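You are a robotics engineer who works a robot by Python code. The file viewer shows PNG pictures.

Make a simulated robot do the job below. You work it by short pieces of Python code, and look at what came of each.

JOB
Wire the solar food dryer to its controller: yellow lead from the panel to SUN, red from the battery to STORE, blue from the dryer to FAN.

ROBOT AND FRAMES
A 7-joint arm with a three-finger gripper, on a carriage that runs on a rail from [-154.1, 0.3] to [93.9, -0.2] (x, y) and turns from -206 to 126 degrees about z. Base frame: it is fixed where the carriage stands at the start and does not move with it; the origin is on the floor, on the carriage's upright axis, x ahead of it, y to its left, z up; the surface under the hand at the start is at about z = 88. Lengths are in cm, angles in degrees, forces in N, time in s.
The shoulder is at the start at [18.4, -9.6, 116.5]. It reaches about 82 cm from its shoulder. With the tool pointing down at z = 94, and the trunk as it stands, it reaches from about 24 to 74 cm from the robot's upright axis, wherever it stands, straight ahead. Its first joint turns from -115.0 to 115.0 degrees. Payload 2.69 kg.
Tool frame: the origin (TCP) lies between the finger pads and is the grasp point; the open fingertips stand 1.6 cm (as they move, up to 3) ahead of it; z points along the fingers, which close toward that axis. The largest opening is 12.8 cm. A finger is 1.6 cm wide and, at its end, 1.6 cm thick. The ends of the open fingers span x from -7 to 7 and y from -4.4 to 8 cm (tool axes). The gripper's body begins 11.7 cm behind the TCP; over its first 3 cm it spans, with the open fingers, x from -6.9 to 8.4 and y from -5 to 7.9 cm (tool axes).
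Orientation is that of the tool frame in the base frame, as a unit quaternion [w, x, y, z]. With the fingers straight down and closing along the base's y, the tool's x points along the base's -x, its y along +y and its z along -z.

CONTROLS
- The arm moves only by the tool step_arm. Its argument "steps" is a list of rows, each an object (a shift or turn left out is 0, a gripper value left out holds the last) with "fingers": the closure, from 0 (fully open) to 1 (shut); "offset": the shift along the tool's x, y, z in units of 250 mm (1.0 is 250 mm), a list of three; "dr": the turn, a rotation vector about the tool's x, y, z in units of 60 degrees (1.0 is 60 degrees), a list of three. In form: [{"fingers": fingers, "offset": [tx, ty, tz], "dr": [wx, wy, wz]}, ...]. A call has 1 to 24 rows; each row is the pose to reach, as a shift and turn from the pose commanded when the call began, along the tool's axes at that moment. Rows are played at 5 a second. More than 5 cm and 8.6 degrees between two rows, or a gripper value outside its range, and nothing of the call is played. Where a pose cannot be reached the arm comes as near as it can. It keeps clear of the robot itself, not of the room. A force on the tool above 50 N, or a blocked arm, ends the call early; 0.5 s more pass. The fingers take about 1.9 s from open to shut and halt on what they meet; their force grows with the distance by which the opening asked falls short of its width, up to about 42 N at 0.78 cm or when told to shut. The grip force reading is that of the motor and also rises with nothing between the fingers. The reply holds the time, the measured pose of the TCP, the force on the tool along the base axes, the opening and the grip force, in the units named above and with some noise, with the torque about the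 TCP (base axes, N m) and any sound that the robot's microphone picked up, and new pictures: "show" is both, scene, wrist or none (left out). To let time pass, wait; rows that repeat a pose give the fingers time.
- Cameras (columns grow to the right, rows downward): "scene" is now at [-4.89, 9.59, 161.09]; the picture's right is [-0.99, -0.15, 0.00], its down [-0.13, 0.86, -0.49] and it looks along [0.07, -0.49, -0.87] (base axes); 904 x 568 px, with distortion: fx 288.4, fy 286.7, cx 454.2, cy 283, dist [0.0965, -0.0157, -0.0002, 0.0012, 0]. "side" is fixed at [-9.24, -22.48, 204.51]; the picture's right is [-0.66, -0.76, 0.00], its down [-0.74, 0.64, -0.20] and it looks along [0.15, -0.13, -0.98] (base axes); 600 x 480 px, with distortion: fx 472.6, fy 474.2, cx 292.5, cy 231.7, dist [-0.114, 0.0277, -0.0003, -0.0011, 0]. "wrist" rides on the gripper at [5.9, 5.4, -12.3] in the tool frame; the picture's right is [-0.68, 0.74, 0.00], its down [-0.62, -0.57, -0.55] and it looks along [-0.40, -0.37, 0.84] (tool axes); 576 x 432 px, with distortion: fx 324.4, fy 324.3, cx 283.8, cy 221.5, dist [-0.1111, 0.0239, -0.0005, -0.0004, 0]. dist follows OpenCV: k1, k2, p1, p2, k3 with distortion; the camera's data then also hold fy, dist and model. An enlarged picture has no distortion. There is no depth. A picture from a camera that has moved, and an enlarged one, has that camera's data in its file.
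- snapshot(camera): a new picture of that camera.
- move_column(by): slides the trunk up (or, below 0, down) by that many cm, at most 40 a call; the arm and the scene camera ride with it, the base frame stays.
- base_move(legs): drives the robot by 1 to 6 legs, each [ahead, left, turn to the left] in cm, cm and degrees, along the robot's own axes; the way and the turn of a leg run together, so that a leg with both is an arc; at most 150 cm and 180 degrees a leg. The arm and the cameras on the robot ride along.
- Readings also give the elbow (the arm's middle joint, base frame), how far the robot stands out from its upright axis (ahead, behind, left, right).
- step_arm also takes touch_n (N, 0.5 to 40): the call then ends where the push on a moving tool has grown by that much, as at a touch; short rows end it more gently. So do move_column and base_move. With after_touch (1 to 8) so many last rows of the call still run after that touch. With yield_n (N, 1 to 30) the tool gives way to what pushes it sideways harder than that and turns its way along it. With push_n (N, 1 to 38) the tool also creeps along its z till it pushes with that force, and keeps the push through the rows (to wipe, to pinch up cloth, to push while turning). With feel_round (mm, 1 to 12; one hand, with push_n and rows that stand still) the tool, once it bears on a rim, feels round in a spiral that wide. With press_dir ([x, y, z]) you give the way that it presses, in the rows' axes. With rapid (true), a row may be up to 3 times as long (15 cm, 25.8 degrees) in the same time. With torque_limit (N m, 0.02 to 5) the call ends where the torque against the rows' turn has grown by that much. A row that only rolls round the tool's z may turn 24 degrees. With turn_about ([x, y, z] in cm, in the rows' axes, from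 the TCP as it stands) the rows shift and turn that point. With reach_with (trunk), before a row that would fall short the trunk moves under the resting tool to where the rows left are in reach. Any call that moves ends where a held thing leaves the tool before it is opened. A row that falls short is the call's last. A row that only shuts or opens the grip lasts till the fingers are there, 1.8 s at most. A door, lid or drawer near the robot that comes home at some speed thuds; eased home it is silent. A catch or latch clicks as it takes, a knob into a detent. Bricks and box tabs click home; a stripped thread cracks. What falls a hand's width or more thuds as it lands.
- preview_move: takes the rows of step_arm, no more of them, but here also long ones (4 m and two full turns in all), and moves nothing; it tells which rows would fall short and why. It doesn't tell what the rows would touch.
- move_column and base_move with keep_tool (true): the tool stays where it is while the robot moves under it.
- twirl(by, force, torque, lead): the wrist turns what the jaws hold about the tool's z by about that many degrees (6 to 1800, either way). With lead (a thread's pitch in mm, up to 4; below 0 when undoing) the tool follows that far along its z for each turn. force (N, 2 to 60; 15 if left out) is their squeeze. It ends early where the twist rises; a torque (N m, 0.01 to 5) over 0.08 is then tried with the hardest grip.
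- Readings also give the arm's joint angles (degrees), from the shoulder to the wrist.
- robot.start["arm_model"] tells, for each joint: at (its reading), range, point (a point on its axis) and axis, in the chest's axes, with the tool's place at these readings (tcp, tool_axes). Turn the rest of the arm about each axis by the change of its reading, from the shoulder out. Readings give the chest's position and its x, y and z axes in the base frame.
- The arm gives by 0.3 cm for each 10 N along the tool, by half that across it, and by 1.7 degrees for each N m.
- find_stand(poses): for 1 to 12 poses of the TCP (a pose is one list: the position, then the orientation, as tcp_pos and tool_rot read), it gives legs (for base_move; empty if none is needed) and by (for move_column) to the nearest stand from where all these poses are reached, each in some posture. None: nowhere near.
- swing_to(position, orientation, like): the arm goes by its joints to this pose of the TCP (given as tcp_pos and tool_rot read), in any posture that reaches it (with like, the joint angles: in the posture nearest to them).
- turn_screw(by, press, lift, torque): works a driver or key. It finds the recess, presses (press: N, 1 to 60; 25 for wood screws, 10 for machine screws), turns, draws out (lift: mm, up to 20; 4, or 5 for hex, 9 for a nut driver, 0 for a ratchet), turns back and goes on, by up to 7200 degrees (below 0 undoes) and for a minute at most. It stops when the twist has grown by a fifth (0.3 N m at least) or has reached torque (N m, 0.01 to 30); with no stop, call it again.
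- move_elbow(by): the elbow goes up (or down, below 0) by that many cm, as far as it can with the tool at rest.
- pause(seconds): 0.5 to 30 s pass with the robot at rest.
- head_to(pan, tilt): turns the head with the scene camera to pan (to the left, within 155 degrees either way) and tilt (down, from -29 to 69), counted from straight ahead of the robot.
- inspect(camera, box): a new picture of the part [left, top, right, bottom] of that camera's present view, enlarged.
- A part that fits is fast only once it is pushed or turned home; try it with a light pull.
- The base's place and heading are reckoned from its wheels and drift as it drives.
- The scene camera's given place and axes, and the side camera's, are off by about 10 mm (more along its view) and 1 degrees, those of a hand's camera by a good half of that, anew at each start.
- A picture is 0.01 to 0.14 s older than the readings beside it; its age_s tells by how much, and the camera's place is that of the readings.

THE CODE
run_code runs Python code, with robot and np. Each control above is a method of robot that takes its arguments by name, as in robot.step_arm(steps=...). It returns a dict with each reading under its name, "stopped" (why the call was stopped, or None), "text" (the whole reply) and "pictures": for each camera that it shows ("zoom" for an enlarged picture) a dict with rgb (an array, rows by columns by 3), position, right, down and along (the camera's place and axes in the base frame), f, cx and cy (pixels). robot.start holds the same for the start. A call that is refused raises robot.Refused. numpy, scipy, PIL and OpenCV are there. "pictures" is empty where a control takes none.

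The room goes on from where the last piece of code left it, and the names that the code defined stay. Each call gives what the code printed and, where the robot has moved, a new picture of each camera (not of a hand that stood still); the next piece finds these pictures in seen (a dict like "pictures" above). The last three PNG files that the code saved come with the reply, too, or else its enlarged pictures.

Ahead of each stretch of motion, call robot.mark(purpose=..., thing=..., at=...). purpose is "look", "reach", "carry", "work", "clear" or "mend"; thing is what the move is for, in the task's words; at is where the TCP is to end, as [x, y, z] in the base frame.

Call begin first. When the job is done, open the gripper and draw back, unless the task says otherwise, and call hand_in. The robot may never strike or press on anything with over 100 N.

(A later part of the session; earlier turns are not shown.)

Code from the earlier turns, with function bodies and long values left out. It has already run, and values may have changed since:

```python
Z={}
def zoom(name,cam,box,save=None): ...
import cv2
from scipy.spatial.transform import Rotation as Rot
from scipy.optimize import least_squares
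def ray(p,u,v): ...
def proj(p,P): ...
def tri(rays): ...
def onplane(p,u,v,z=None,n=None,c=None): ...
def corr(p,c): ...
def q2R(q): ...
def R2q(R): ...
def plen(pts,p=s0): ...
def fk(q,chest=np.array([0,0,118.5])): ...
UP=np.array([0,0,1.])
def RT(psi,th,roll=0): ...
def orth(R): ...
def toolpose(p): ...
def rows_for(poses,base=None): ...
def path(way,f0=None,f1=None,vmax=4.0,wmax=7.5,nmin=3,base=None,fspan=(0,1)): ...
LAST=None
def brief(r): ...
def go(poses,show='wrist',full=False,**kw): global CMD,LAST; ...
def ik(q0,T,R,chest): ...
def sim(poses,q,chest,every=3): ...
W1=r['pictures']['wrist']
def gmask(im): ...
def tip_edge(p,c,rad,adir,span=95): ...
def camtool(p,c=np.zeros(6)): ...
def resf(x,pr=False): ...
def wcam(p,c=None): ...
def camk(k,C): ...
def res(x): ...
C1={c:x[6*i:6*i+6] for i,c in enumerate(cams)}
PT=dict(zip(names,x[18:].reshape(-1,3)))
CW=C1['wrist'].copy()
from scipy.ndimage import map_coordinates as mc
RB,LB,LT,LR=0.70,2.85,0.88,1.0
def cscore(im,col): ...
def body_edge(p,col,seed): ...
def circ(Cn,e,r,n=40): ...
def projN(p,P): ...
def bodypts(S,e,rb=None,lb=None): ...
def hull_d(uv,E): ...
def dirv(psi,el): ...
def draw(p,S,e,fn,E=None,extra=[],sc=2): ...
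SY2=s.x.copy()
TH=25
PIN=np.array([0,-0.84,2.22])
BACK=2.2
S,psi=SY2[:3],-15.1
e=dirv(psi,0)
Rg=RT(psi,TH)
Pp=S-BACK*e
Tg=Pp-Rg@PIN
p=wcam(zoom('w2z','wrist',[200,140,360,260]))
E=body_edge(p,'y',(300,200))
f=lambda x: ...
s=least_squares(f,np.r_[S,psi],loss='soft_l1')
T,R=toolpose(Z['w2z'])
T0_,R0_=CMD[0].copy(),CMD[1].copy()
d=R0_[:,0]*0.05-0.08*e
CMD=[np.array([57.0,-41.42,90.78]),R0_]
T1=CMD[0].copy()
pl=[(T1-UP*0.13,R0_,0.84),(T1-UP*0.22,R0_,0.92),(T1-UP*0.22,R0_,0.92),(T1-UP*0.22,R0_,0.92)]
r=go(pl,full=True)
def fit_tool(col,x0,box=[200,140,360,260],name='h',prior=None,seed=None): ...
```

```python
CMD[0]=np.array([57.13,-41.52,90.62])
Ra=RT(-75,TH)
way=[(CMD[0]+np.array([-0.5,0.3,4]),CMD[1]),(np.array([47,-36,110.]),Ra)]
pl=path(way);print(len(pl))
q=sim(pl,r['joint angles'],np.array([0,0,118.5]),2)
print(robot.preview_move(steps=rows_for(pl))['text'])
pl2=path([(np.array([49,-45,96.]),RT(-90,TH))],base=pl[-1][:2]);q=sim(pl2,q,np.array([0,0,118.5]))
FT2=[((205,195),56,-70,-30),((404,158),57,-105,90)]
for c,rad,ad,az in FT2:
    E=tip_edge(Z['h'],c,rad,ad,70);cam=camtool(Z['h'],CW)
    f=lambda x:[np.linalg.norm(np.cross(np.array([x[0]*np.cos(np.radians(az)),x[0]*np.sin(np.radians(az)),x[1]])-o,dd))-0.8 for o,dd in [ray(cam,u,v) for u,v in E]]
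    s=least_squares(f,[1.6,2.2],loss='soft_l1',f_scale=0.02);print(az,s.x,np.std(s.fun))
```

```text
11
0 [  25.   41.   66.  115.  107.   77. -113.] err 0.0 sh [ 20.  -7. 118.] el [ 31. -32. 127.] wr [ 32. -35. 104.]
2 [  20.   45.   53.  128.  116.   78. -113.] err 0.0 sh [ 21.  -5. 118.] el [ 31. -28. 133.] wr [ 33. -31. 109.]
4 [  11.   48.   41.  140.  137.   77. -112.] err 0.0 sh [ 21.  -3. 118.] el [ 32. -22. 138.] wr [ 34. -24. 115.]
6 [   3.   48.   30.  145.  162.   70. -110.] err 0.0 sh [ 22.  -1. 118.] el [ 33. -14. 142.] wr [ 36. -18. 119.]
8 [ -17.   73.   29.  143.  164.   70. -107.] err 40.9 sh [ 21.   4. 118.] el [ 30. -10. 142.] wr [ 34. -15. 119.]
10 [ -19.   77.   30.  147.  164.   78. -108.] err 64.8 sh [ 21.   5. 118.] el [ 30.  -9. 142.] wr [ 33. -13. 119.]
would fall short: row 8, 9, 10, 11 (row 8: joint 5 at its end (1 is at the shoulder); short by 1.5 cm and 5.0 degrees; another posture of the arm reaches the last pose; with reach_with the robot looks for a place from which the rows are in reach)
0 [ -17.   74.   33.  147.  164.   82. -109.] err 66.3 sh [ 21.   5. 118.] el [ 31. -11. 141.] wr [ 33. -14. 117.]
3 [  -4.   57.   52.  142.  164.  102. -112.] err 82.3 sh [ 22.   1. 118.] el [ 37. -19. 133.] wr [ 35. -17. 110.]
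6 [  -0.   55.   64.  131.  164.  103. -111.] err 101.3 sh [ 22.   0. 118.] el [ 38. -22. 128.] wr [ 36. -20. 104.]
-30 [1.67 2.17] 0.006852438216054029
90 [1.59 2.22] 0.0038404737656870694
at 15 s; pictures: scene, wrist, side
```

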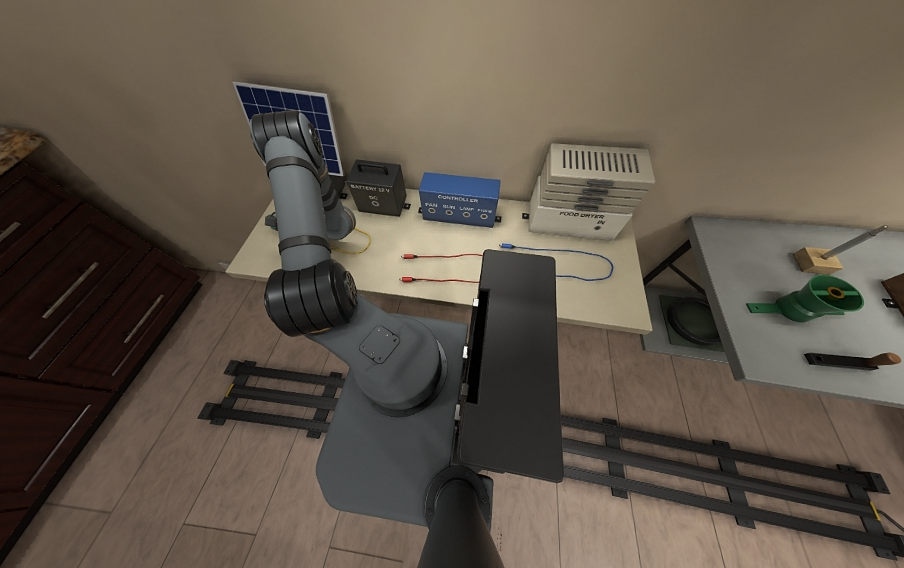

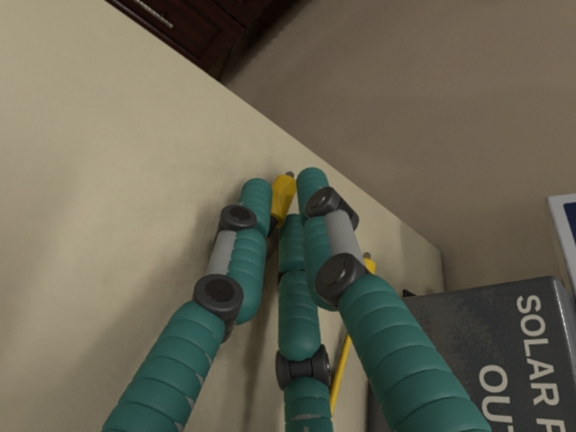

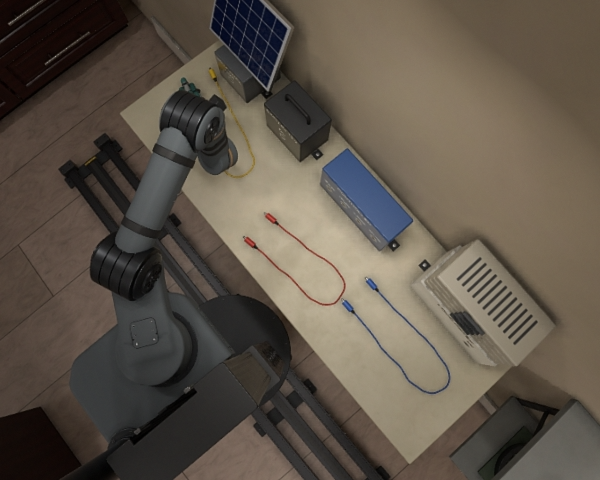

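```python
CH=np.array([0,0,118.5]);qn=np.array(r['joint angles'])
def simq(poses,q,chest=CH):
    out=[]
    for P,Q,f in poses:
        q,er=ik(q,P,Q,chest);out.append(np.r_[q,er])
    return np.array(out)
cands={}
for th in [40,46,52,58]:
  for mid in [(60,-38,108),(58,-38,110)]:
    way=[(CMD[0]+np.array([0.3,0.3,4]),RT(-15.1,27)),(np.array([60,-39,103.]),RT(-18,th-6)),(np.array(mid,float),RT(-35,th)),(np.array([54,-38,111.]),RT(-58,th)),(np.array([47,-37,112.]),RT(-80,th-12))]
    pl=path(way);Q=simq(pl,qn);cands[th,mid]=pl
    print(th,mid,len(pl),np.round(Q[-1]),'maxstep',np.abs(np.diff(Q[:,:7],axis=0)).max(0).round(),robot.preview_move(steps=rows_for(pl))['text'][:90])
```

```text
40 (60, -38, 108) 15 [-94. 131.  53.  65. 112. -44.  22.   0.] maxstep [31. 32. 11. 22. 15. 15. 26.] every row is in reach
40 (58, -38, 110) 15 [-94. 131.  53.  66. 112. -44.  22.   0.] maxstep [35. 35. 14. 26. 16. 16. 26.] every row is in reach
46 (60, -38, 108) 15 [-60. 104.  36.  92. 101. -34.  29.   0.] maxstep [16. 17. 11.  7. 11. 14. 18.] every row is in reach
46 (58, -38, 110) 15 [-53.  97.  33.  99.  95. -34.  35.   0.] maxstep [15. 16. 11.  6. 10. 15. 17.] every row is in reach
52 (60, -38, 108) 15 [-57. 102.  35.  89. -75.  33. 170.   0.] maxstep [15. 18. 12.  6. 53. 18. 57.] every row is in reach
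52 (58, -38, 110) 15 [-56. 102.  35.  89. -75.  33. 170.   0.] maxstep [15. 19. 12.  5. 47. 18. 48.] every row is in reach
58 (60, -38, 108) 16 [-34.  82.  25. 101. -65.  31. 162.   0.] maxstep [ 9. 12. 11.  6. 35. 16. 44.] every row is in reach
58 (58, -38, 110) 16 [-34.  82.  25. 101. -65.  31. 162.   0.] maxstep [ 9. 12. 10.  5. 37. 16. 46.] every row is in reach
at 26 s; pictures: scene, wrist, side
```

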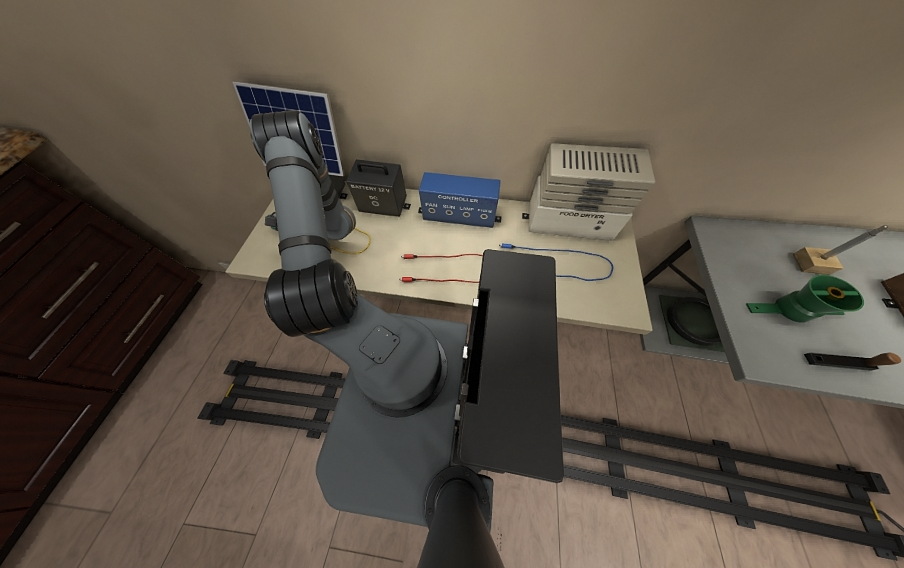

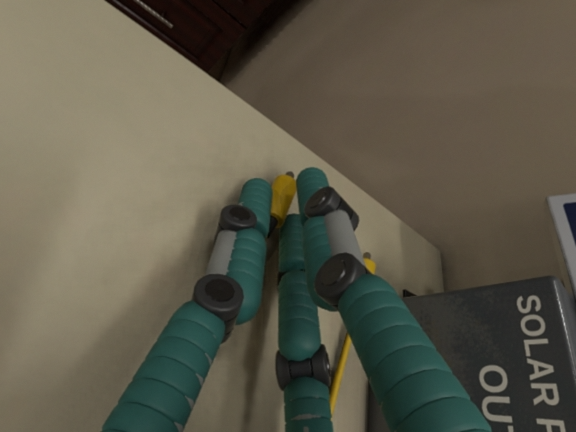

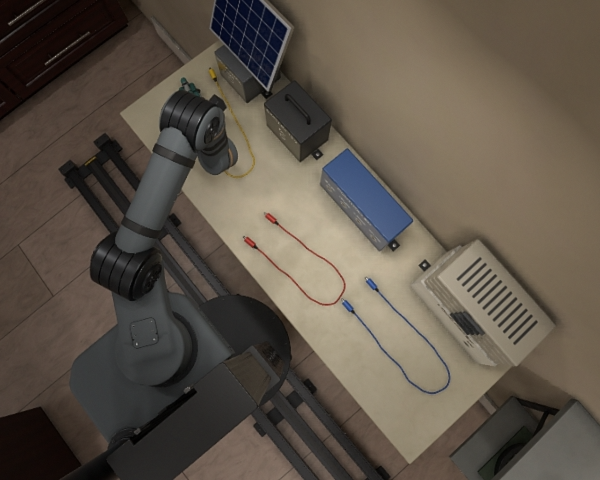

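```python
def tail(): return [(np.array([58,-45,97.]),RT(-90,TH),None),(np.array([58,-38,104.]),RT(-50,TH),None),(np.array([58,-42,92.]),RT(0,TH),None)]
cands={}
for th in [40,45,50]:
  for xm in [60,64]:
    way=[(CMD[0]+np.array([0.5,0.3,4]),RT(-15.1,27)),(np.array([xm,-38,103.]),RT(-20,th-4)),(np.array([xm,-35,108.]),RT(-38,th)),(np.array([xm-3,-32.5,111.]),RT(-60,th-8))]
    pl=path(way);Q=simq(pl,qn);cands[th,xm]=pl
    t=robot.preview_move(steps=rows_for(pl+tail()))['text']
    print(th,xm,len(pl),np.round(Q[-1]),'maxstep',np.abs(np.diff(Q[:,:7],axis=0)).max(0).round(),t[:110])
```

```text
40 60 11 [-94. 128.  56.  56. 125. -28.  -9.   0.] maxstep [43. 45. 16. 32. 29. 22. 48.] every row is in reach
40 64 12 [-81. 115.  58.  53. 128. -30. -11.   0.] maxstep [42. 42. 16. 32. 16. 18. 29.] every row is in reach
45 60 11 [-73. 112.  46.  73. 126. -23. -12.   0.] maxstep [30. 32. 11. 20. 15. 16. 27.] every row is in reach
45 64 12 [-60.  97.  45.  75. 123. -24.  -8.   0.] maxstep [25. 26.  9. 13.  9. 16. 18.] every row is in reach
50 60 12 [-34.  75.  27. 104. 105. -17.   7.   0.] maxstep [21. 25. 11.  6.  7. 17. 23.] every row is in reach
50 64 12 [ 11.  11.  20. 117. 102. -32.  32.   0.] maxstep [ 9. 15. 10.  5. 17. 18. 27.] every row is in reach
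at 33 s; pictures: scene, wrist, side
```

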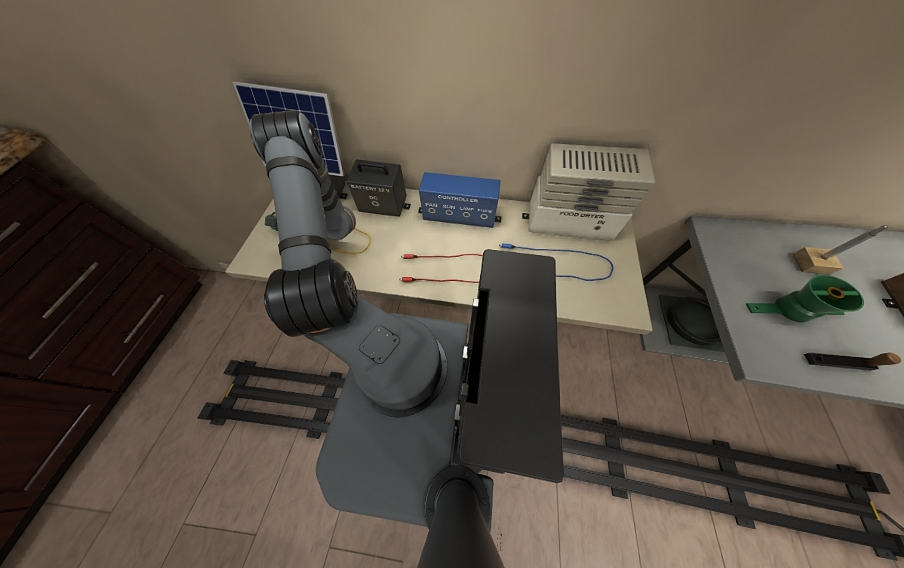

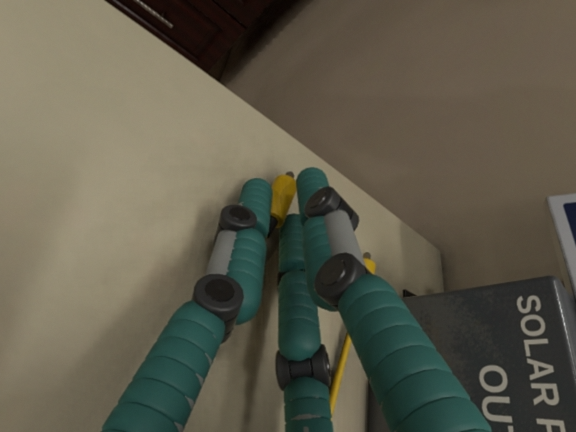

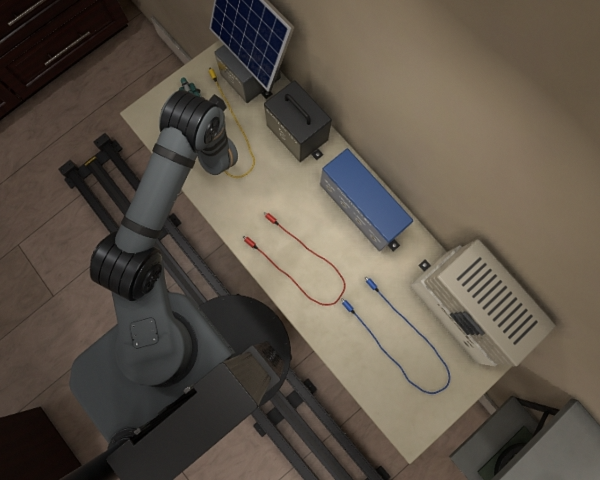

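```python
way=[(CMD[0]+np.array([0.5,0.3,4]),RT(-15.1,27)),(np.array([63,-38,103.]),RT(-20,46)),(np.array([63,-35,108.]),RT(-38,50)),(np.array([57,-32,111.]),RT(-64,40))]
pl=path(way,vmax=3.2,wmax=6);Q=simq(pl,qn);print(Q.round())
t=robot.preview_move(steps=rows_for(pl+tail()))['text'];print(t)
if t.startswith('every') and Q[-1,5]<0:
    robot.mark(purpose='carry',thing='yellow lead to SUN',at=[6.2,-46.5,94.9])
    r=go(pl,full=True)
    xh,eh=fit_tool('y',[0,0,4.5,0,25],prior=lambda x,e:[(x[0]-2.4*e[0])/0.02])
```

```text
[[  25.   41.   66.  115.  108.   77. -112.    0.]
 [  25.   40.   60.  118.  109.   73. -109.    0.]
 [  24.   38.   52.  120.  114.   62.  -99.    0.]
 [  23.   34.   44.  119.  117.   49.  -87.    0.]
 [  23.   27.   38.  116.  117.   34.  -71.    0.]
 [  28.   16.   33.  113.  109.   20.  -48.    0.]
 [  26.   14.   29.  114.  112.   12.  -39.    0.]
 [  30.    4.   25.  114.  117.    2.  -30.    0.]
 [  32.   -3.   23.  113.  130.   -8.  -30.    0.]
 [  18.   12.   22.  113.  117.  -10.  -14.    0.]
 [   8.   23.   21.  115.  103.  -13.    5.    0.]
 [   2.   29.   20.  117.   94.  -18.   20.    0.]
 [  -2.   32.   19.  120.   90.  -24.   32.    0.]
 [  -4.   33.   18.  122.   89.  -29.   40.    0.]
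 [  -5.   34.   18.  123.   88.  -31.   43.    0.]]
every row is in reach
time: 38.9
tcp_pos: [56.91, -31.96, 111.13]
tool_rot: [0.411, 0.884, 0.204, 0.093]
wrist_force: [0.8, 0.0, 0.2]
ft_torque: [-0.04, 0.01, 0.0]
gripper_width: 1.62
grasp_force: 25.3
joint angles: [8.5, 13.1, 15.3, 126.5, 94.5, -36.2, 45.4]
elbow: [31.83, -6.67, 145.17]
joints allow a turn about the tool's z of: [130.0, -220.0]
trunk travel left (down, up): [-80.2, 18.8]
robot x, y, heading: [0.02, 0.12, -0.3]
stands out: [114.9, 175.1, 21.9, 35.7]
chest position: [-0.01, -0.12, 118.58]
chest axes: [[1.0, 0.0, 0.0001], [0.0, 1.0, 0.0002], [-0.0001, -0.0002, 1.0]]
head pan, tilt: [-81.4, 60.4]
T [ 56.92 -31.99 111.16] err [-0.08  0.01  0.16] [ 0.16  0.28 -0.24]
h (435, 576, 3) 1152.5 301.6 295.2 3.55 times; it has an f, cx and cy of its own
shoulder [0.25 0.42 4.32] yaw,pitch [ 6.41 40.75] rms 16.71 pinch [ 0.01 -1.01  2.67]
at 39 s; pictures: scene, wrist, side, o.png
```

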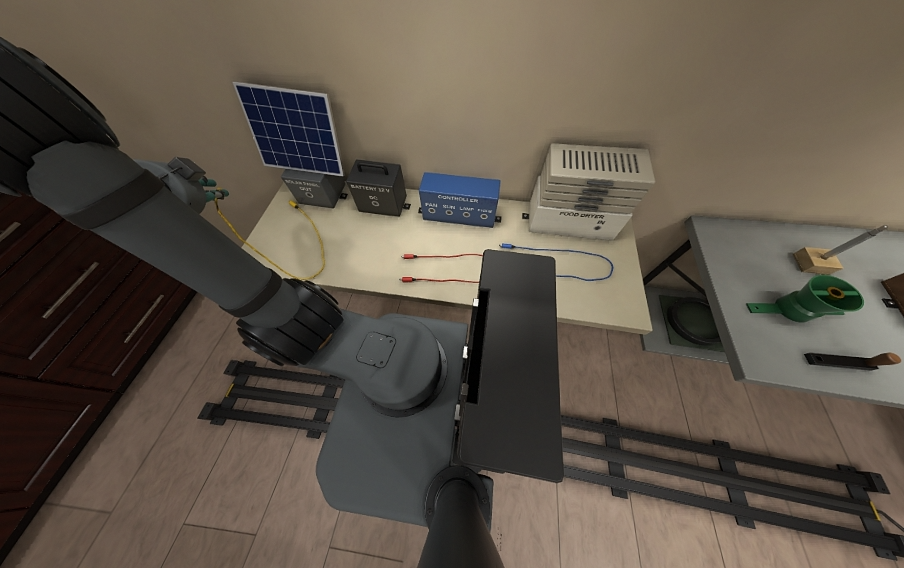

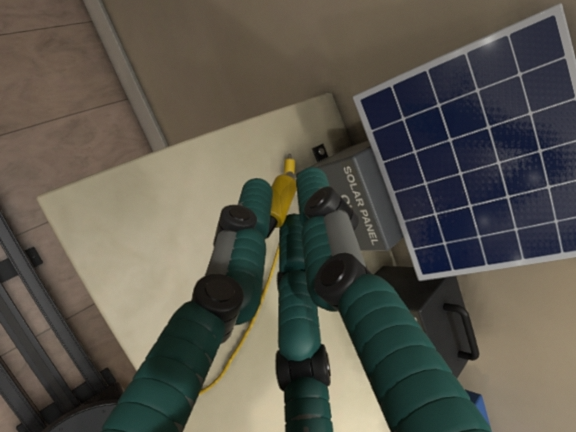

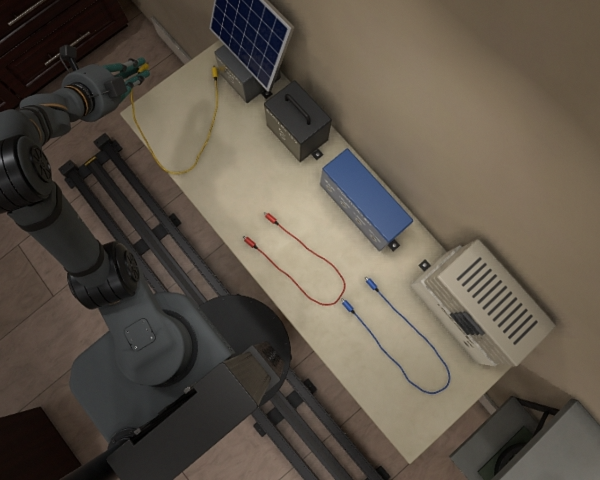

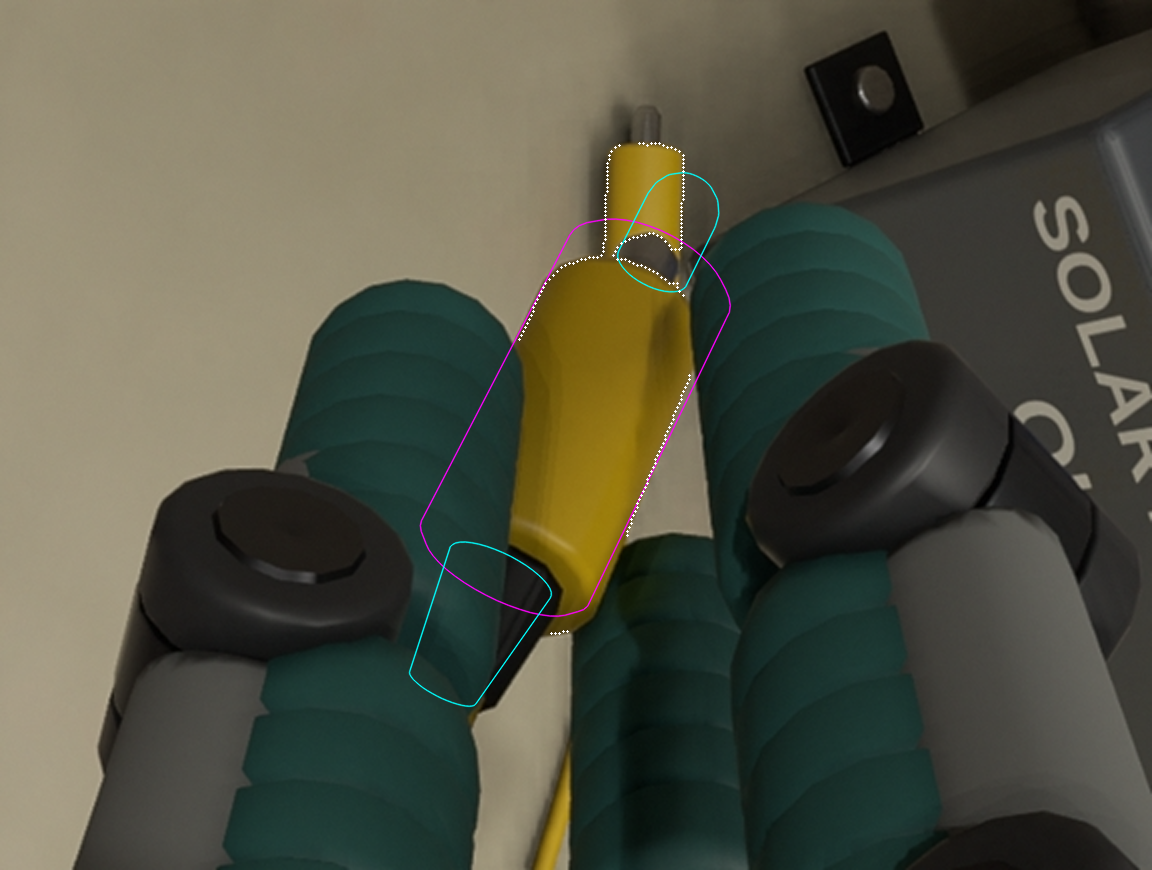

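```python
def ride(dx):
    global CMD,LAST
    x0=np.array(LAST['chest position']);r=robot.base_move(legs=[[dx,0,0]]);LAST=r;print(r['text'])
    d=np.array(r['chest position'])-x0;Rb=np.array(r['chest axes']).T
    CMD=[CMD[0]+d,CMD[1]];print('CMD',CMD[0]);return r
r=ride(-56)
zoom('sy2','side',[170,50,330,200])
```

```text
time: 47.9
tcp_pos: [1.67, -31.5, 111.11]
tool_rot: [0.409, 0.884, 0.205, 0.096]
wrist_force: [0.0, -0.8, -0.5]
ft_torque: [-0.02, 0.05, -0.03]
gripper_width: 1.62
grasp_force: 24.9
joint angles: [8.5, 13.1, 15.4, 126.5, 94.3, -36.2, 45.9]
elbow: [-23.64, -5.98, 145.35]
trunk travel left (down, up): [-80.3, 18.7]
robot x, y, heading: [-55.61, 0.03, 0.5]
stands out: [170.7, 119.5, 21.8, 35.7]
chest position: [-55.61, 0.17, 118.47]
chest axes: [[1.0, 0.0061, -0.0007], [-0.0061, 1.0, 0.0], [0.0007, 0.0, 1.0]]
head pan, tilt: [-81.4, 60.4]
CMD [  1.4  -31.71 110.89]
sy2 (479, 600, 3) 1471.3 435.4 577.0 3.11 times; it has an f, cx and cy of its own
at 48 s; pictures: scene, wrist, side, sy2.png
```

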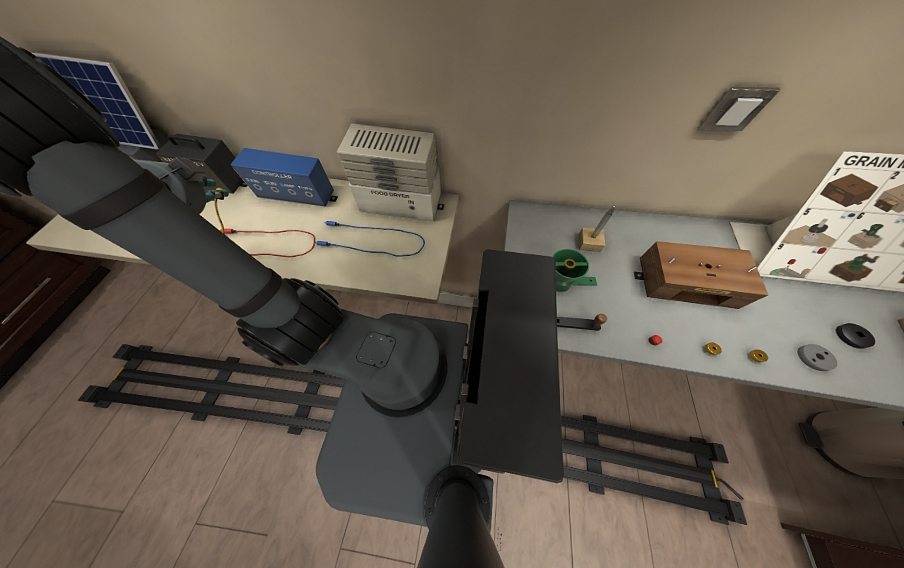

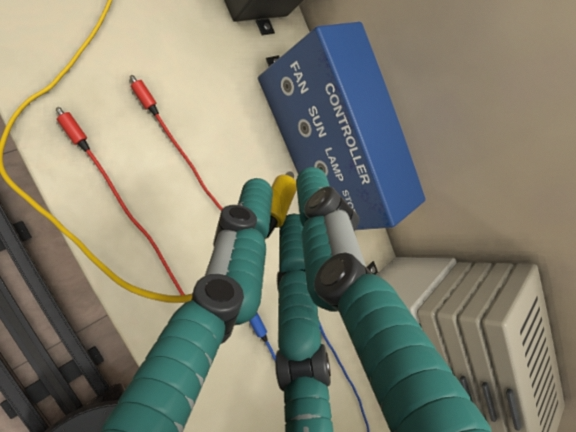

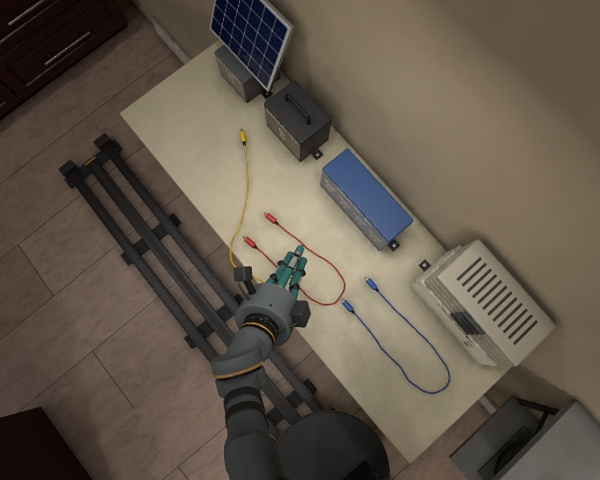

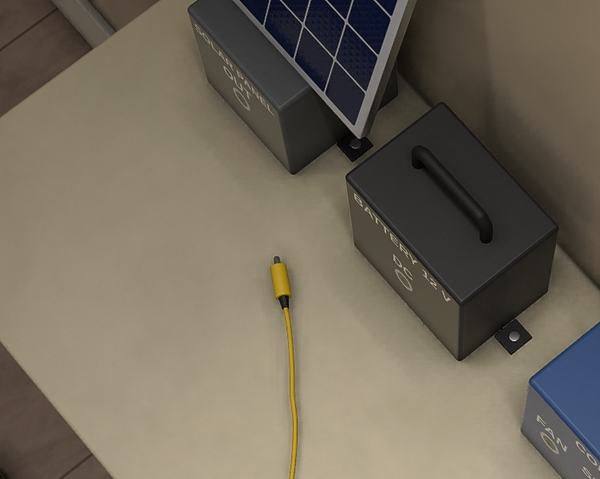

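```python
LB=2.9;RB=0.695
xh,eh=fit_tool('y',[0,0,4.5,0,25],prior=lambda x,e:[(x[0]-2.4*e[0])/0.02])
zoom('w3','wrist',[230,10,430,190])
print(toolpose(Z['w3'])[0],np.degrees(Rot.from_matrix(toolpose(Z['w3'])[1]@CMD[1].T).as_rotvec()))
for n in ['FAN','SUN','LAMP','c_tfl','c_tbl']: print(n,proj(wcam(Z['w3']),PT[n]))
```

```text
h (435, 576, 3) 1152.5 301.6 295.2 3.55 times; it has an f, cx and cy of its own
shoulder [-0.03 -0.11  4.67] yaw,pitch [ 1.18 26.49] rms 0.71 pinch [-0.08 -1.09  2.7 ]
w3 (435, 576, 3) 723.8 175.9 505.7 2.23 times; it has an f, cx and cy of its own
[  1.49 -31.44 111.03] [0.01 0.07 0.16]
FAN [190.14 203.51]
SUN [229.07 300.36]
LAMP [266.02 392.62]
c_tfl [261.92  59.6 ]
c_tbl [363.22  44.09]
at 51 s; pictures: o.png, w3.png
```

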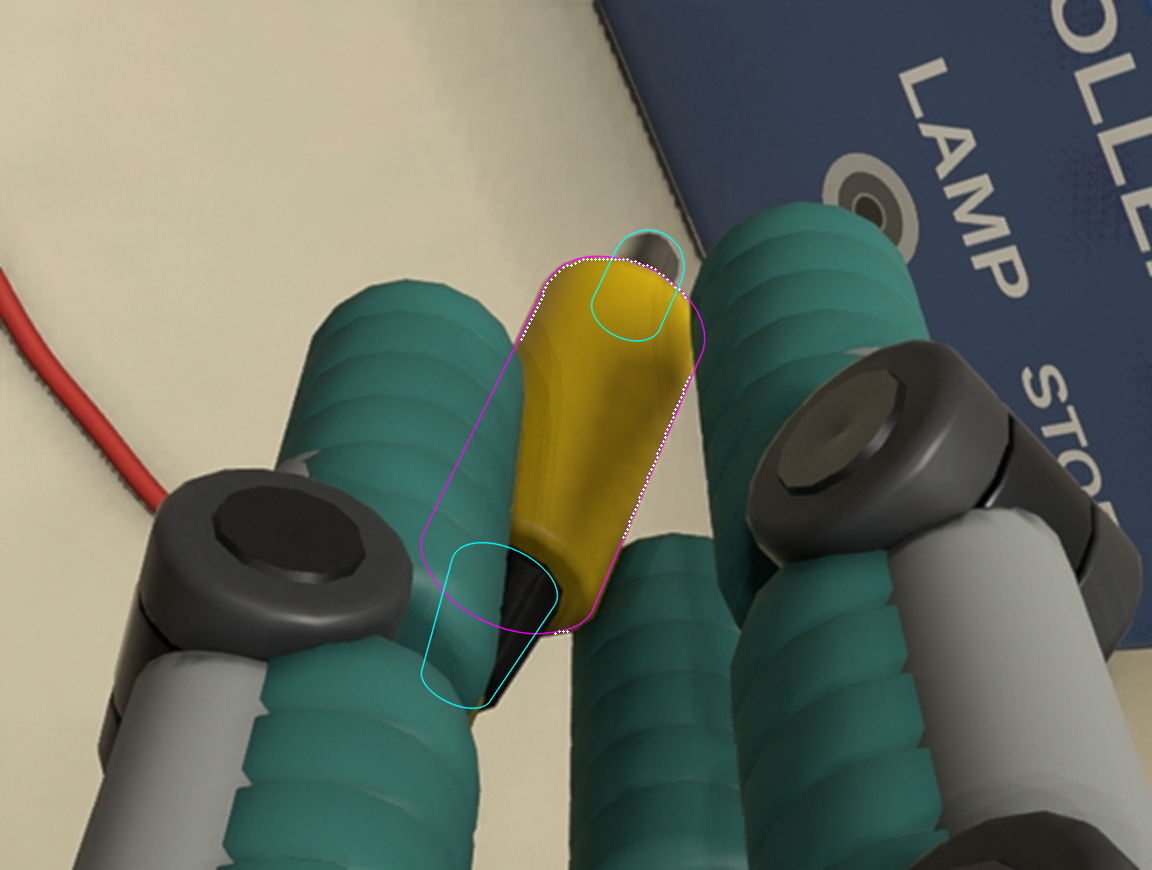

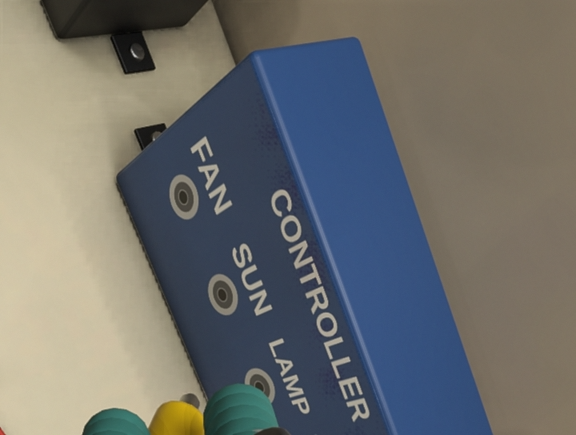

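```python
def ring_edges(p,Cn,r0,n=np.array([0,1.,0]),w=0.22,sign=None):
    a=np.cross(n,UP);a/=np.linalg.norm(a);b=np.cross(a,n)
    im=p['rgb'].astype(np.float32);g=cv2.GaussianBlur(im[...,0]*0.6+im[...,1]*0.4,(0,0),0.8)
    gm=((im[...,1]-im[...,0])/(im.sum(2)+20)>0.08)&(im[...,1]>im[...,2]*0.97)
    sat=(im.max(2)-im.min(2))/(im.max(2)+15)
    bad=gm|((sat>0.55)&(im[...,0]>im[...,2]))|((sat>0.6)&(im[...,2]>120))
    bad=cv2.dilate(cv2.morphologyEx(bad.astype(np.uint8),cv2.MORPH_OPEN,np.ones((3,3),np.uint8)),np.ones((5,5),np.uint8))
    out=[];st=[]
    rr=np.linspace(r0-w,r0+w,61)
    for t in np.linspace(0,2*np.pi,72,endpoint=False):
        uv=projN(p,Cn+np.outer(rr,np.cos(t)*a+np.sin(t)*b))
        if uv.min()<1 or uv[:,0].max()>g.shape[1]-2 or uv[:,1].max()>g.shape[0]-2: continue
        if mc(bad,[uv[:,1],uv[:,0]],order=0).any(): continue
        s=mc(g,[uv[:,1],uv[:,0]],order=3);d=np.gradient(s);d=np.abs(d) if sign is None else d*sign
        d=np.convolve(d,np.ones(5)/5,'same');i=np.argmax(d[3:-3])+3
        lo,hi=max(i-6,0),min(i+7,61);ww=np.clip(d[lo:hi]-0.4*d[i],0,None)
        if ww.sum()<=0: continue
        out.append((uv[lo:hi]*ww[:,None]).sum(0)/ww.sum());st.append(d[i])
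    out,st=np.array(out),np.array(st)
    return out[st>0.5*np.median(st)]
def ring_fit(p,Cn,r0,freeR=False,n=np.array([0,1.,0]),sign=-1):
    Cn=np.array(Cn,float)
    for w_ in [0.3,0.18]:
        E=ring_edges(p,Cn,r0,n,w_,sign);rs=[ray(p,u,v) for u,v in E];o=rs[0][0];D=np.array([d for _,d in rs])
        def f(x):
            C=x[:3] if not freeR else np.array([x[0],Cn[1],x[2]]);r=r0 if not freeR else x[1]
            P=o+D*(((C-o)@n)/(D@n))[:,None];return (np.linalg.norm(P-C,axis=1)/r-1)*np.linalg.norm(Cn-o)/np.linalg.norm(C-o)*r*np.linalg.norm(C-o)/np.linalg.norm(Cn-o)
        x0=Cn.copy()
        if freeR: x0[1]=r0
        s=least_squares(f,x0,loss='soft_l1',f_scale=0.01)
        if freeR: Cn=np.array([s.x[0],Cn[1],s.x[2]]);r0=s.x[1]
        else: Cn=s.x
    return Cn,r0,np.std(s.fun),E
p=wcam(Z['w3'])
ob={'FAN':(183.5,197),'SUN':(223,294.5),'LAMP':(260,386.5),'c_tfl':(254,52.5),'c_tbl':(357,38.5),'scr_bR':(137.5,50)}
s=least_squares(lambda x:np.concatenate([(proj(p,PT[n]+x)-uv)/(1 if n.isupper() else 2) for n,uv in ob.items()]),np.zeros(3));OFF=s.x;print('off',OFF,s.fun)
zoom('w3s','wrist',[272,70,322,145]);ps=wcam(Z['w3s'])
for n in ['FAN','SUN']:
    print(n,PT[n]+OFF,ring_fit(ps,PT[n]+OFF,1.1,True)[:3],ring_fit(ps,PT[n]+OFF,0.7,True,sign=1)[:3])
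```

```text
off [ 0.43  0.13 -0.14] [ 0.23  0.11 -0.13 -0.29 -0.    0.21  0.13 -0.41 -0.23 -0.72 -0.13  1.38]
w3s (435, 576, 3) 1798.2 212.6 861.5 5.54 times; it has an f, cx and cy of its own
FAN [ 12.02 -51.3   93.11] (array([ 12.02, -51.3 ,  93.09]), np.float64(1.111526809172804), np.float64(0.0026900523400702953)) (array([ 12.03, -51.3 ,  93.1 ]), np.float64(0.7490518635038702), np.float64(0.002739933824742949))
SUN [  6.62 -51.3   93.11] (array([  6.6 , -51.3 ,  93.07]), np.float64(1.1106622807880537), np.float64(0.002582050046088875)) (array([  6.61, -51.3 ,  93.08]), np.float64(0.7573102619376868), np.float64(0.007266766780301542))
at 53 s; pictures: w3s.png
```

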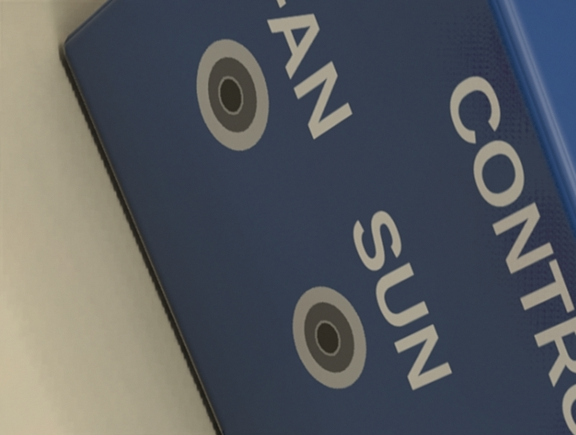

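```python
RR=1.11
def align(e_t,psi=-90):
    th=np.degrees(np.arctan2(e_t[1],e_t[2]));R=RT(psi,th);a=R@e_t;b=dirv(psi,0);v=np.cross(a,b)
    return Rot.from_rotvec(v/max(np.linalg.norm(v),1e-9)*np.arcsin(np.linalg.norm(v))).as_matrix()@R
def evec(y,p): y,p=np.radians([y,p]);return np.array([np.sin(y),np.cos(y)*np.sin(p),np.cos(y)*np.cos(p)])
CMD=[np.array([1.53,-31.5,111.03]),Rot.from_rotvec([0,0,np.radians(0.25)]).as_matrix()@CMD[1]]
Sh=np.array([0.02,-0.07,4.55]);et=evec(1.0,25.3);Ri=align(et)
SK=np.array([6.6,-51.3,93.08]);NY=np.array([0,1.,0])
Tin=SK-Ri@Sh;print(Tin)
pl=path([(Tin+NY*7+UP*3+[-1,0,0],RT(-86,27)),(Tin+NY*2.9,Ri)],vmax=3.2,wmax=6)
print(simq(pl,np.array(LAST['joint angles']),np.array(LAST['chest position'])).round()[-1])
t=robot.preview_move(steps=rows_for(pl+[(Tin-NY*0.5,Ri,None)]))['text'];print(t)
if t.startswith('every'):
    robot.mark(purpose='carry',thing='yellow lead to SUN',at=[float(a) for a in Tin])
    r=go(pl)
    xh,eh=fit_tool('y',[0,0,4.5,0,25],prior=lambda x,e:[(x[0]-2.4*e[0])/0.02])
```

```text
[  6.65 -47.22  95.09]
[  9.  13.  71.  74. 107. -68.  70.   0.]
every row is in reach
{'stopped': None, 'time': 58.4, 'tcp_pos': [6.65, -44.22, 95.19], 'wrist_force': [0.3, 0.9, 0.4], 'ft_torque': [0.01, -0.01, -0.01], 'gripper_width': 1.62, 'grasp_force': 25.3, 'joint angles': [8.6, 14.1, 71.5, 73.3, 107.1, -66.8, 68.6], 'elbow': [-8.07, -12.93, 124.25]}
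T [  6.65 -44.22  95.15] err [-0.01  0.09  0.06] [ 0.54 -0.15 -0.06]
h (435, 576, 3) 1152.5 301.6 295.2 3.55 times; it has an f, cx and cy of its own
shoulder [ 0.01 -0.09  4.59] yaw,pitch [ 1.25 26.45] rms 0.52 pinch [-0.04 -1.07  2.62]
at 59 s; pictures: scene, wrist, side, o.png
```

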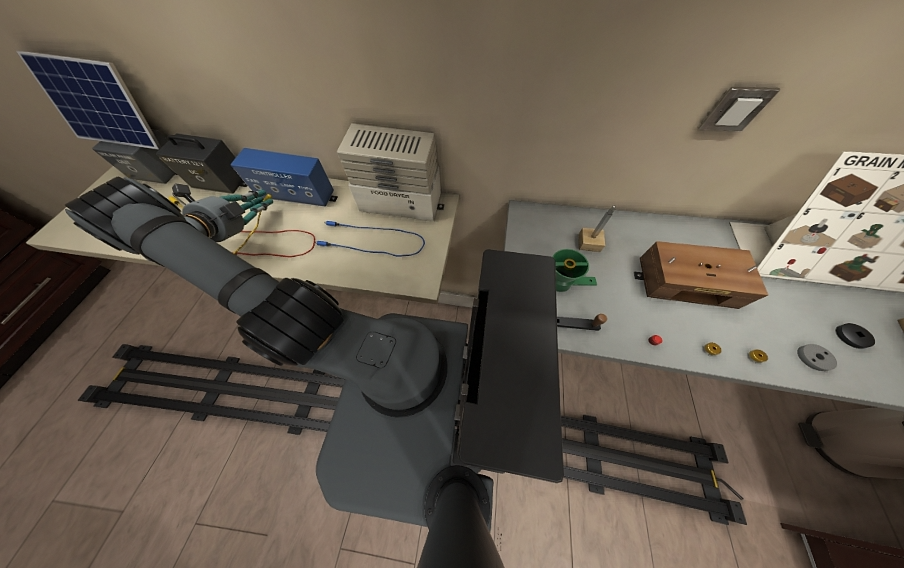

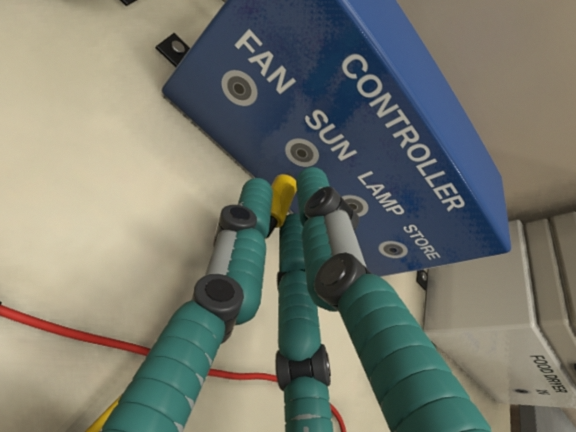

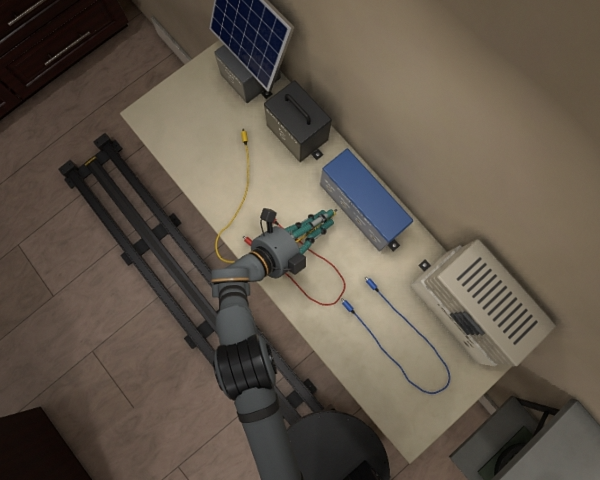

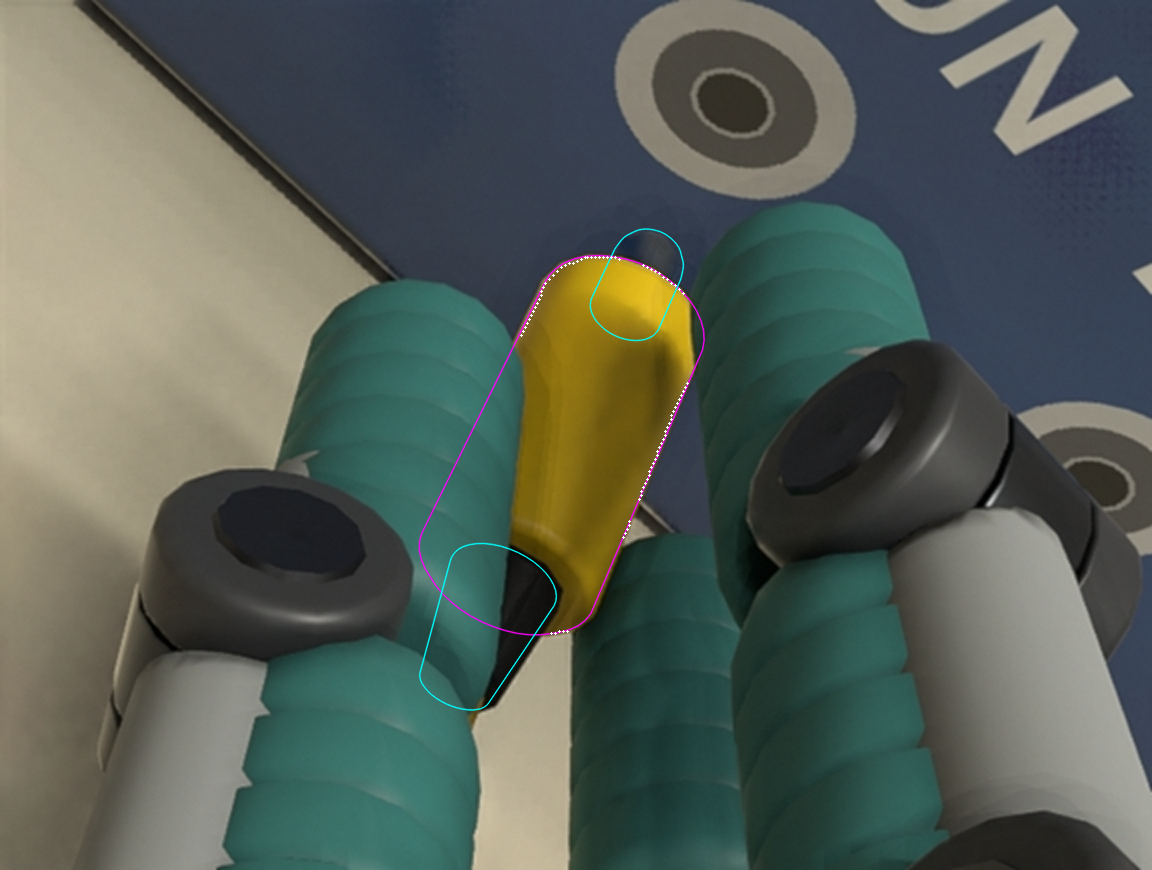

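```python
zoom('w4','wrist',[205,55,425,275],'tmp');p=wcam(Z['w4']);T,R=toolpose(Z['w4'])
for n in ['FAN','SUN','STORE']:
    Cn,_,sd,E=ring_fit(p,PT[n]+OFF,RR);print(n,Cn,sd,len(E))
zoom('w4s','wrist',[270,125,340,195],'tmp');p=wcam(Z['w4s']);Cn,_,sd,E=ring_fit(p,SK,RR);print(Cn,sd,len(E))
tipw=T+R@(xh[:3]+LT*eh);print('tip',tipw,'axis',R@eh,'socket-tip',Cn-tipw)
zoom('s4','side',[305,180,385,245]);zoom('c4','scene',[235,165,305,220])
```

```text
w4 (435, 576, 3) 613.7 224.5 331.3 1.89 times; it has an f, cx and cy of its own
FAN [ 11.93 -51.13  93.14] 0.003108143986722492 72
SUN [  6.52 -51.16  93.11] 0.003432210925450485 62
STORE [ -4.34 -51.25  93.02] 0.006267727467456805 72
w4s (435, 576, 3) 1981.4 156.6 597.0 6.11 times; it has an f, cx and cy of its own
[  6.49 -51.2   93.08] 0.003665550125996581 65
tip [  6.61 -49.2   93.1 ] axis [ 0.   -1.    0.01] socket-tip [-0.12 -2.   -0.02]
s4 (479, 600, 3) 3470.9 -87.9 380.7 7.34 times; it has an f, cx and cy of its own
c4 (571, 904, 3) 3039.6 2314.7 1207.2 10.54 times; it has an f, cx and cy of its own
at 65 s; pictures: tmp.png, s4.png, c4.png
```

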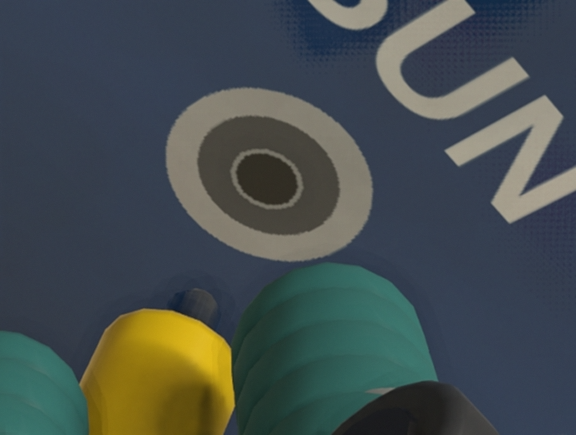

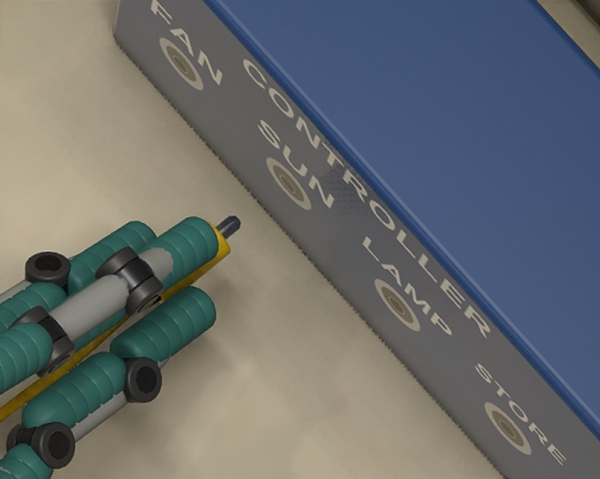

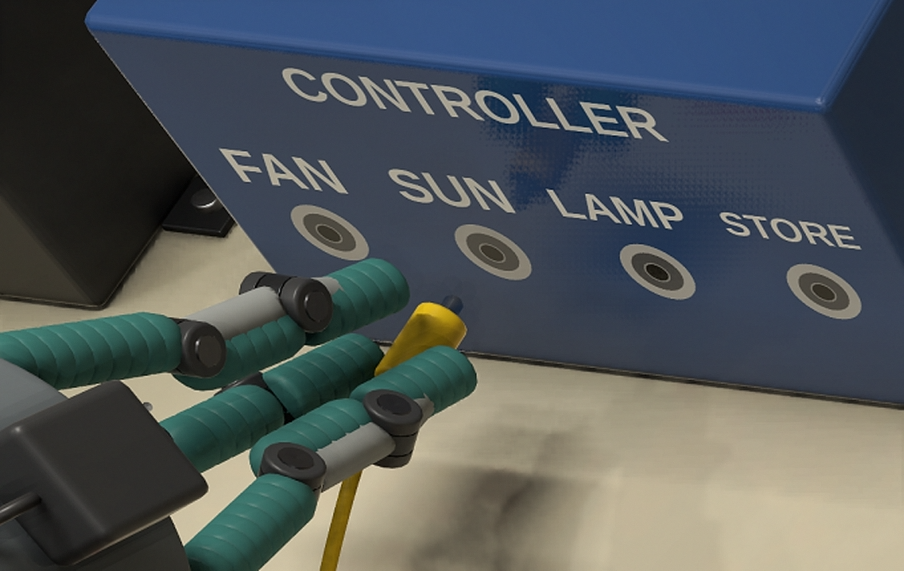

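```python
def rel_tri(Cn,obs):
    rs=[]
    for p,suv,tuv in obs:
        o,d=ray(p,*suv);sh=(Cn-o)-((Cn-o)@d)*d;o2,d2=ray(p,*tuv);rs.append((o2+sh,d2))
    P,er=tri(rs);return Cn-P,er
sd_=corr(Z['s4'],C1['side']);sc_=corr(Z['c4'],C1['scene']);ws_=wcam(Z['w4s'])
o1=(sd_,(289,183.5),(233.5,222.5));o2=(sc_,(493,252),(453.5,303.5));o3=(ws_,(267.5,178),(197,313))
print(proj(ws_,Cn),proj(ws_,tipw+0.3*NY))
for ob in [[o1,o2],[o1,o3],[o2,o3],[o1,o2,o3]]: print(rel_tri(Cn,ob))
```

```text
[267.45 177.47] [193.66 316.72]
(array([-0.18, -2.29, -0.03]), [np.float64(0.003327043823574128), np.float64(0.0033270438235557167)])
(array([-0.16, -2.32, -0.12]), [np.float64(0.00601301710293923), np.float64(0.006013017102933706)])
(array([-0.14, -2.31, -0.08]), [np.float64(0.018513505326827655), np.float64(0.018513505326850088)])
(array([-0.15, -2.31, -0.08]), [np.float64(0.018485625364846194), np.float64(0.022193212257291452), np.float64(0.02031768973866916)])
at 65 s; pictures: none, as the robot has not moved
```

```python
def insert(d,extra=0.5,touch=12):
    # d: socket minus plug tip
    T,R=CMD;lat=np.array([d[0],0,d[2]]);gap=-d[1]
    ys=list(np.linspace(0,gap-0.3,4)[1:])+list(np.arange(gap-0.05,gap+LT+extra+1e-6,0.2))
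    pl=[(T+lat*min(1,(i+1)/2)-NY*y,R,None) for i,y in enumerate(ys)]
    print('from',T,'flush at',T+lat-NY*(gap+LT))
    return go(pl,touch_n=touch,full=True)
robot.mark(purpose='work',thing='yellow plug into SUN',at=[6.5,-47.1,95.0])
r=insert(np.array([-0.14,-2.0,-0.06]))
zoom('s4','side',[305,180,385,245]);zoom('c4','scene',[235,165,305,220]);zoom('w4s','wrist',[240,140,340,240])
```

```text
from [  6.65 -44.32  95.09] flush at [  6.51 -47.2   95.03]
time: 68.0
tcp_pos: [6.67, -46.93, 95.07]
tool_rot: [0.532, 0.847, -0.008, -0.004]
wrist_force: [-1.4, 9.8, 0.2]
ft_torque: [0.2, 0.05, -0.13]
gripper_width: 1.67
grasp_force: 24.9
joint angles: [11.1, 14.0, 73.2, 69.1, 106.3, -65.0, 65.0]
elbow: [-8.11, -14.58, 123.4]
joints allow a turn about the tool's z of: [150.0, -230.0]
trunk travel left (down, up): [-80.3, 18.7]
robot x, y, heading: [-55.74, 0.62, 0.4]
stands out: [170.7, 119.5, 21.9, 51.0]
chest position: [-55.85, 0.22, 118.53]
chest axes: [[1.0, 0.0063, 0.0003], [-0.0063, 1.0, -0.0015], [-0.0003, 0.0015, 1.0]]
head pan, tilt: [-81.4, 60.4]
T [  6.66 -46.86  95.  ] err [ 0.15  0.8  -0.03] [ 0.45 -0.06 -0.11]
s4 (479, 600, 3) 3470.9 -87.9 380.7 7.34 times; it has an f, cx and cy of its own
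c4 (571, 904, 3) 3039.6 2314.7 1207.2 10.54 times; it has an f, cx and cy of its own
w4s (435, 576, 3) 1398.8 260.9 354.9 4.31 times; it has an f, cx and cy of its own
at 69 s; pictures: scene, wrist, side, s4.png, c4.png, w4s.png
```

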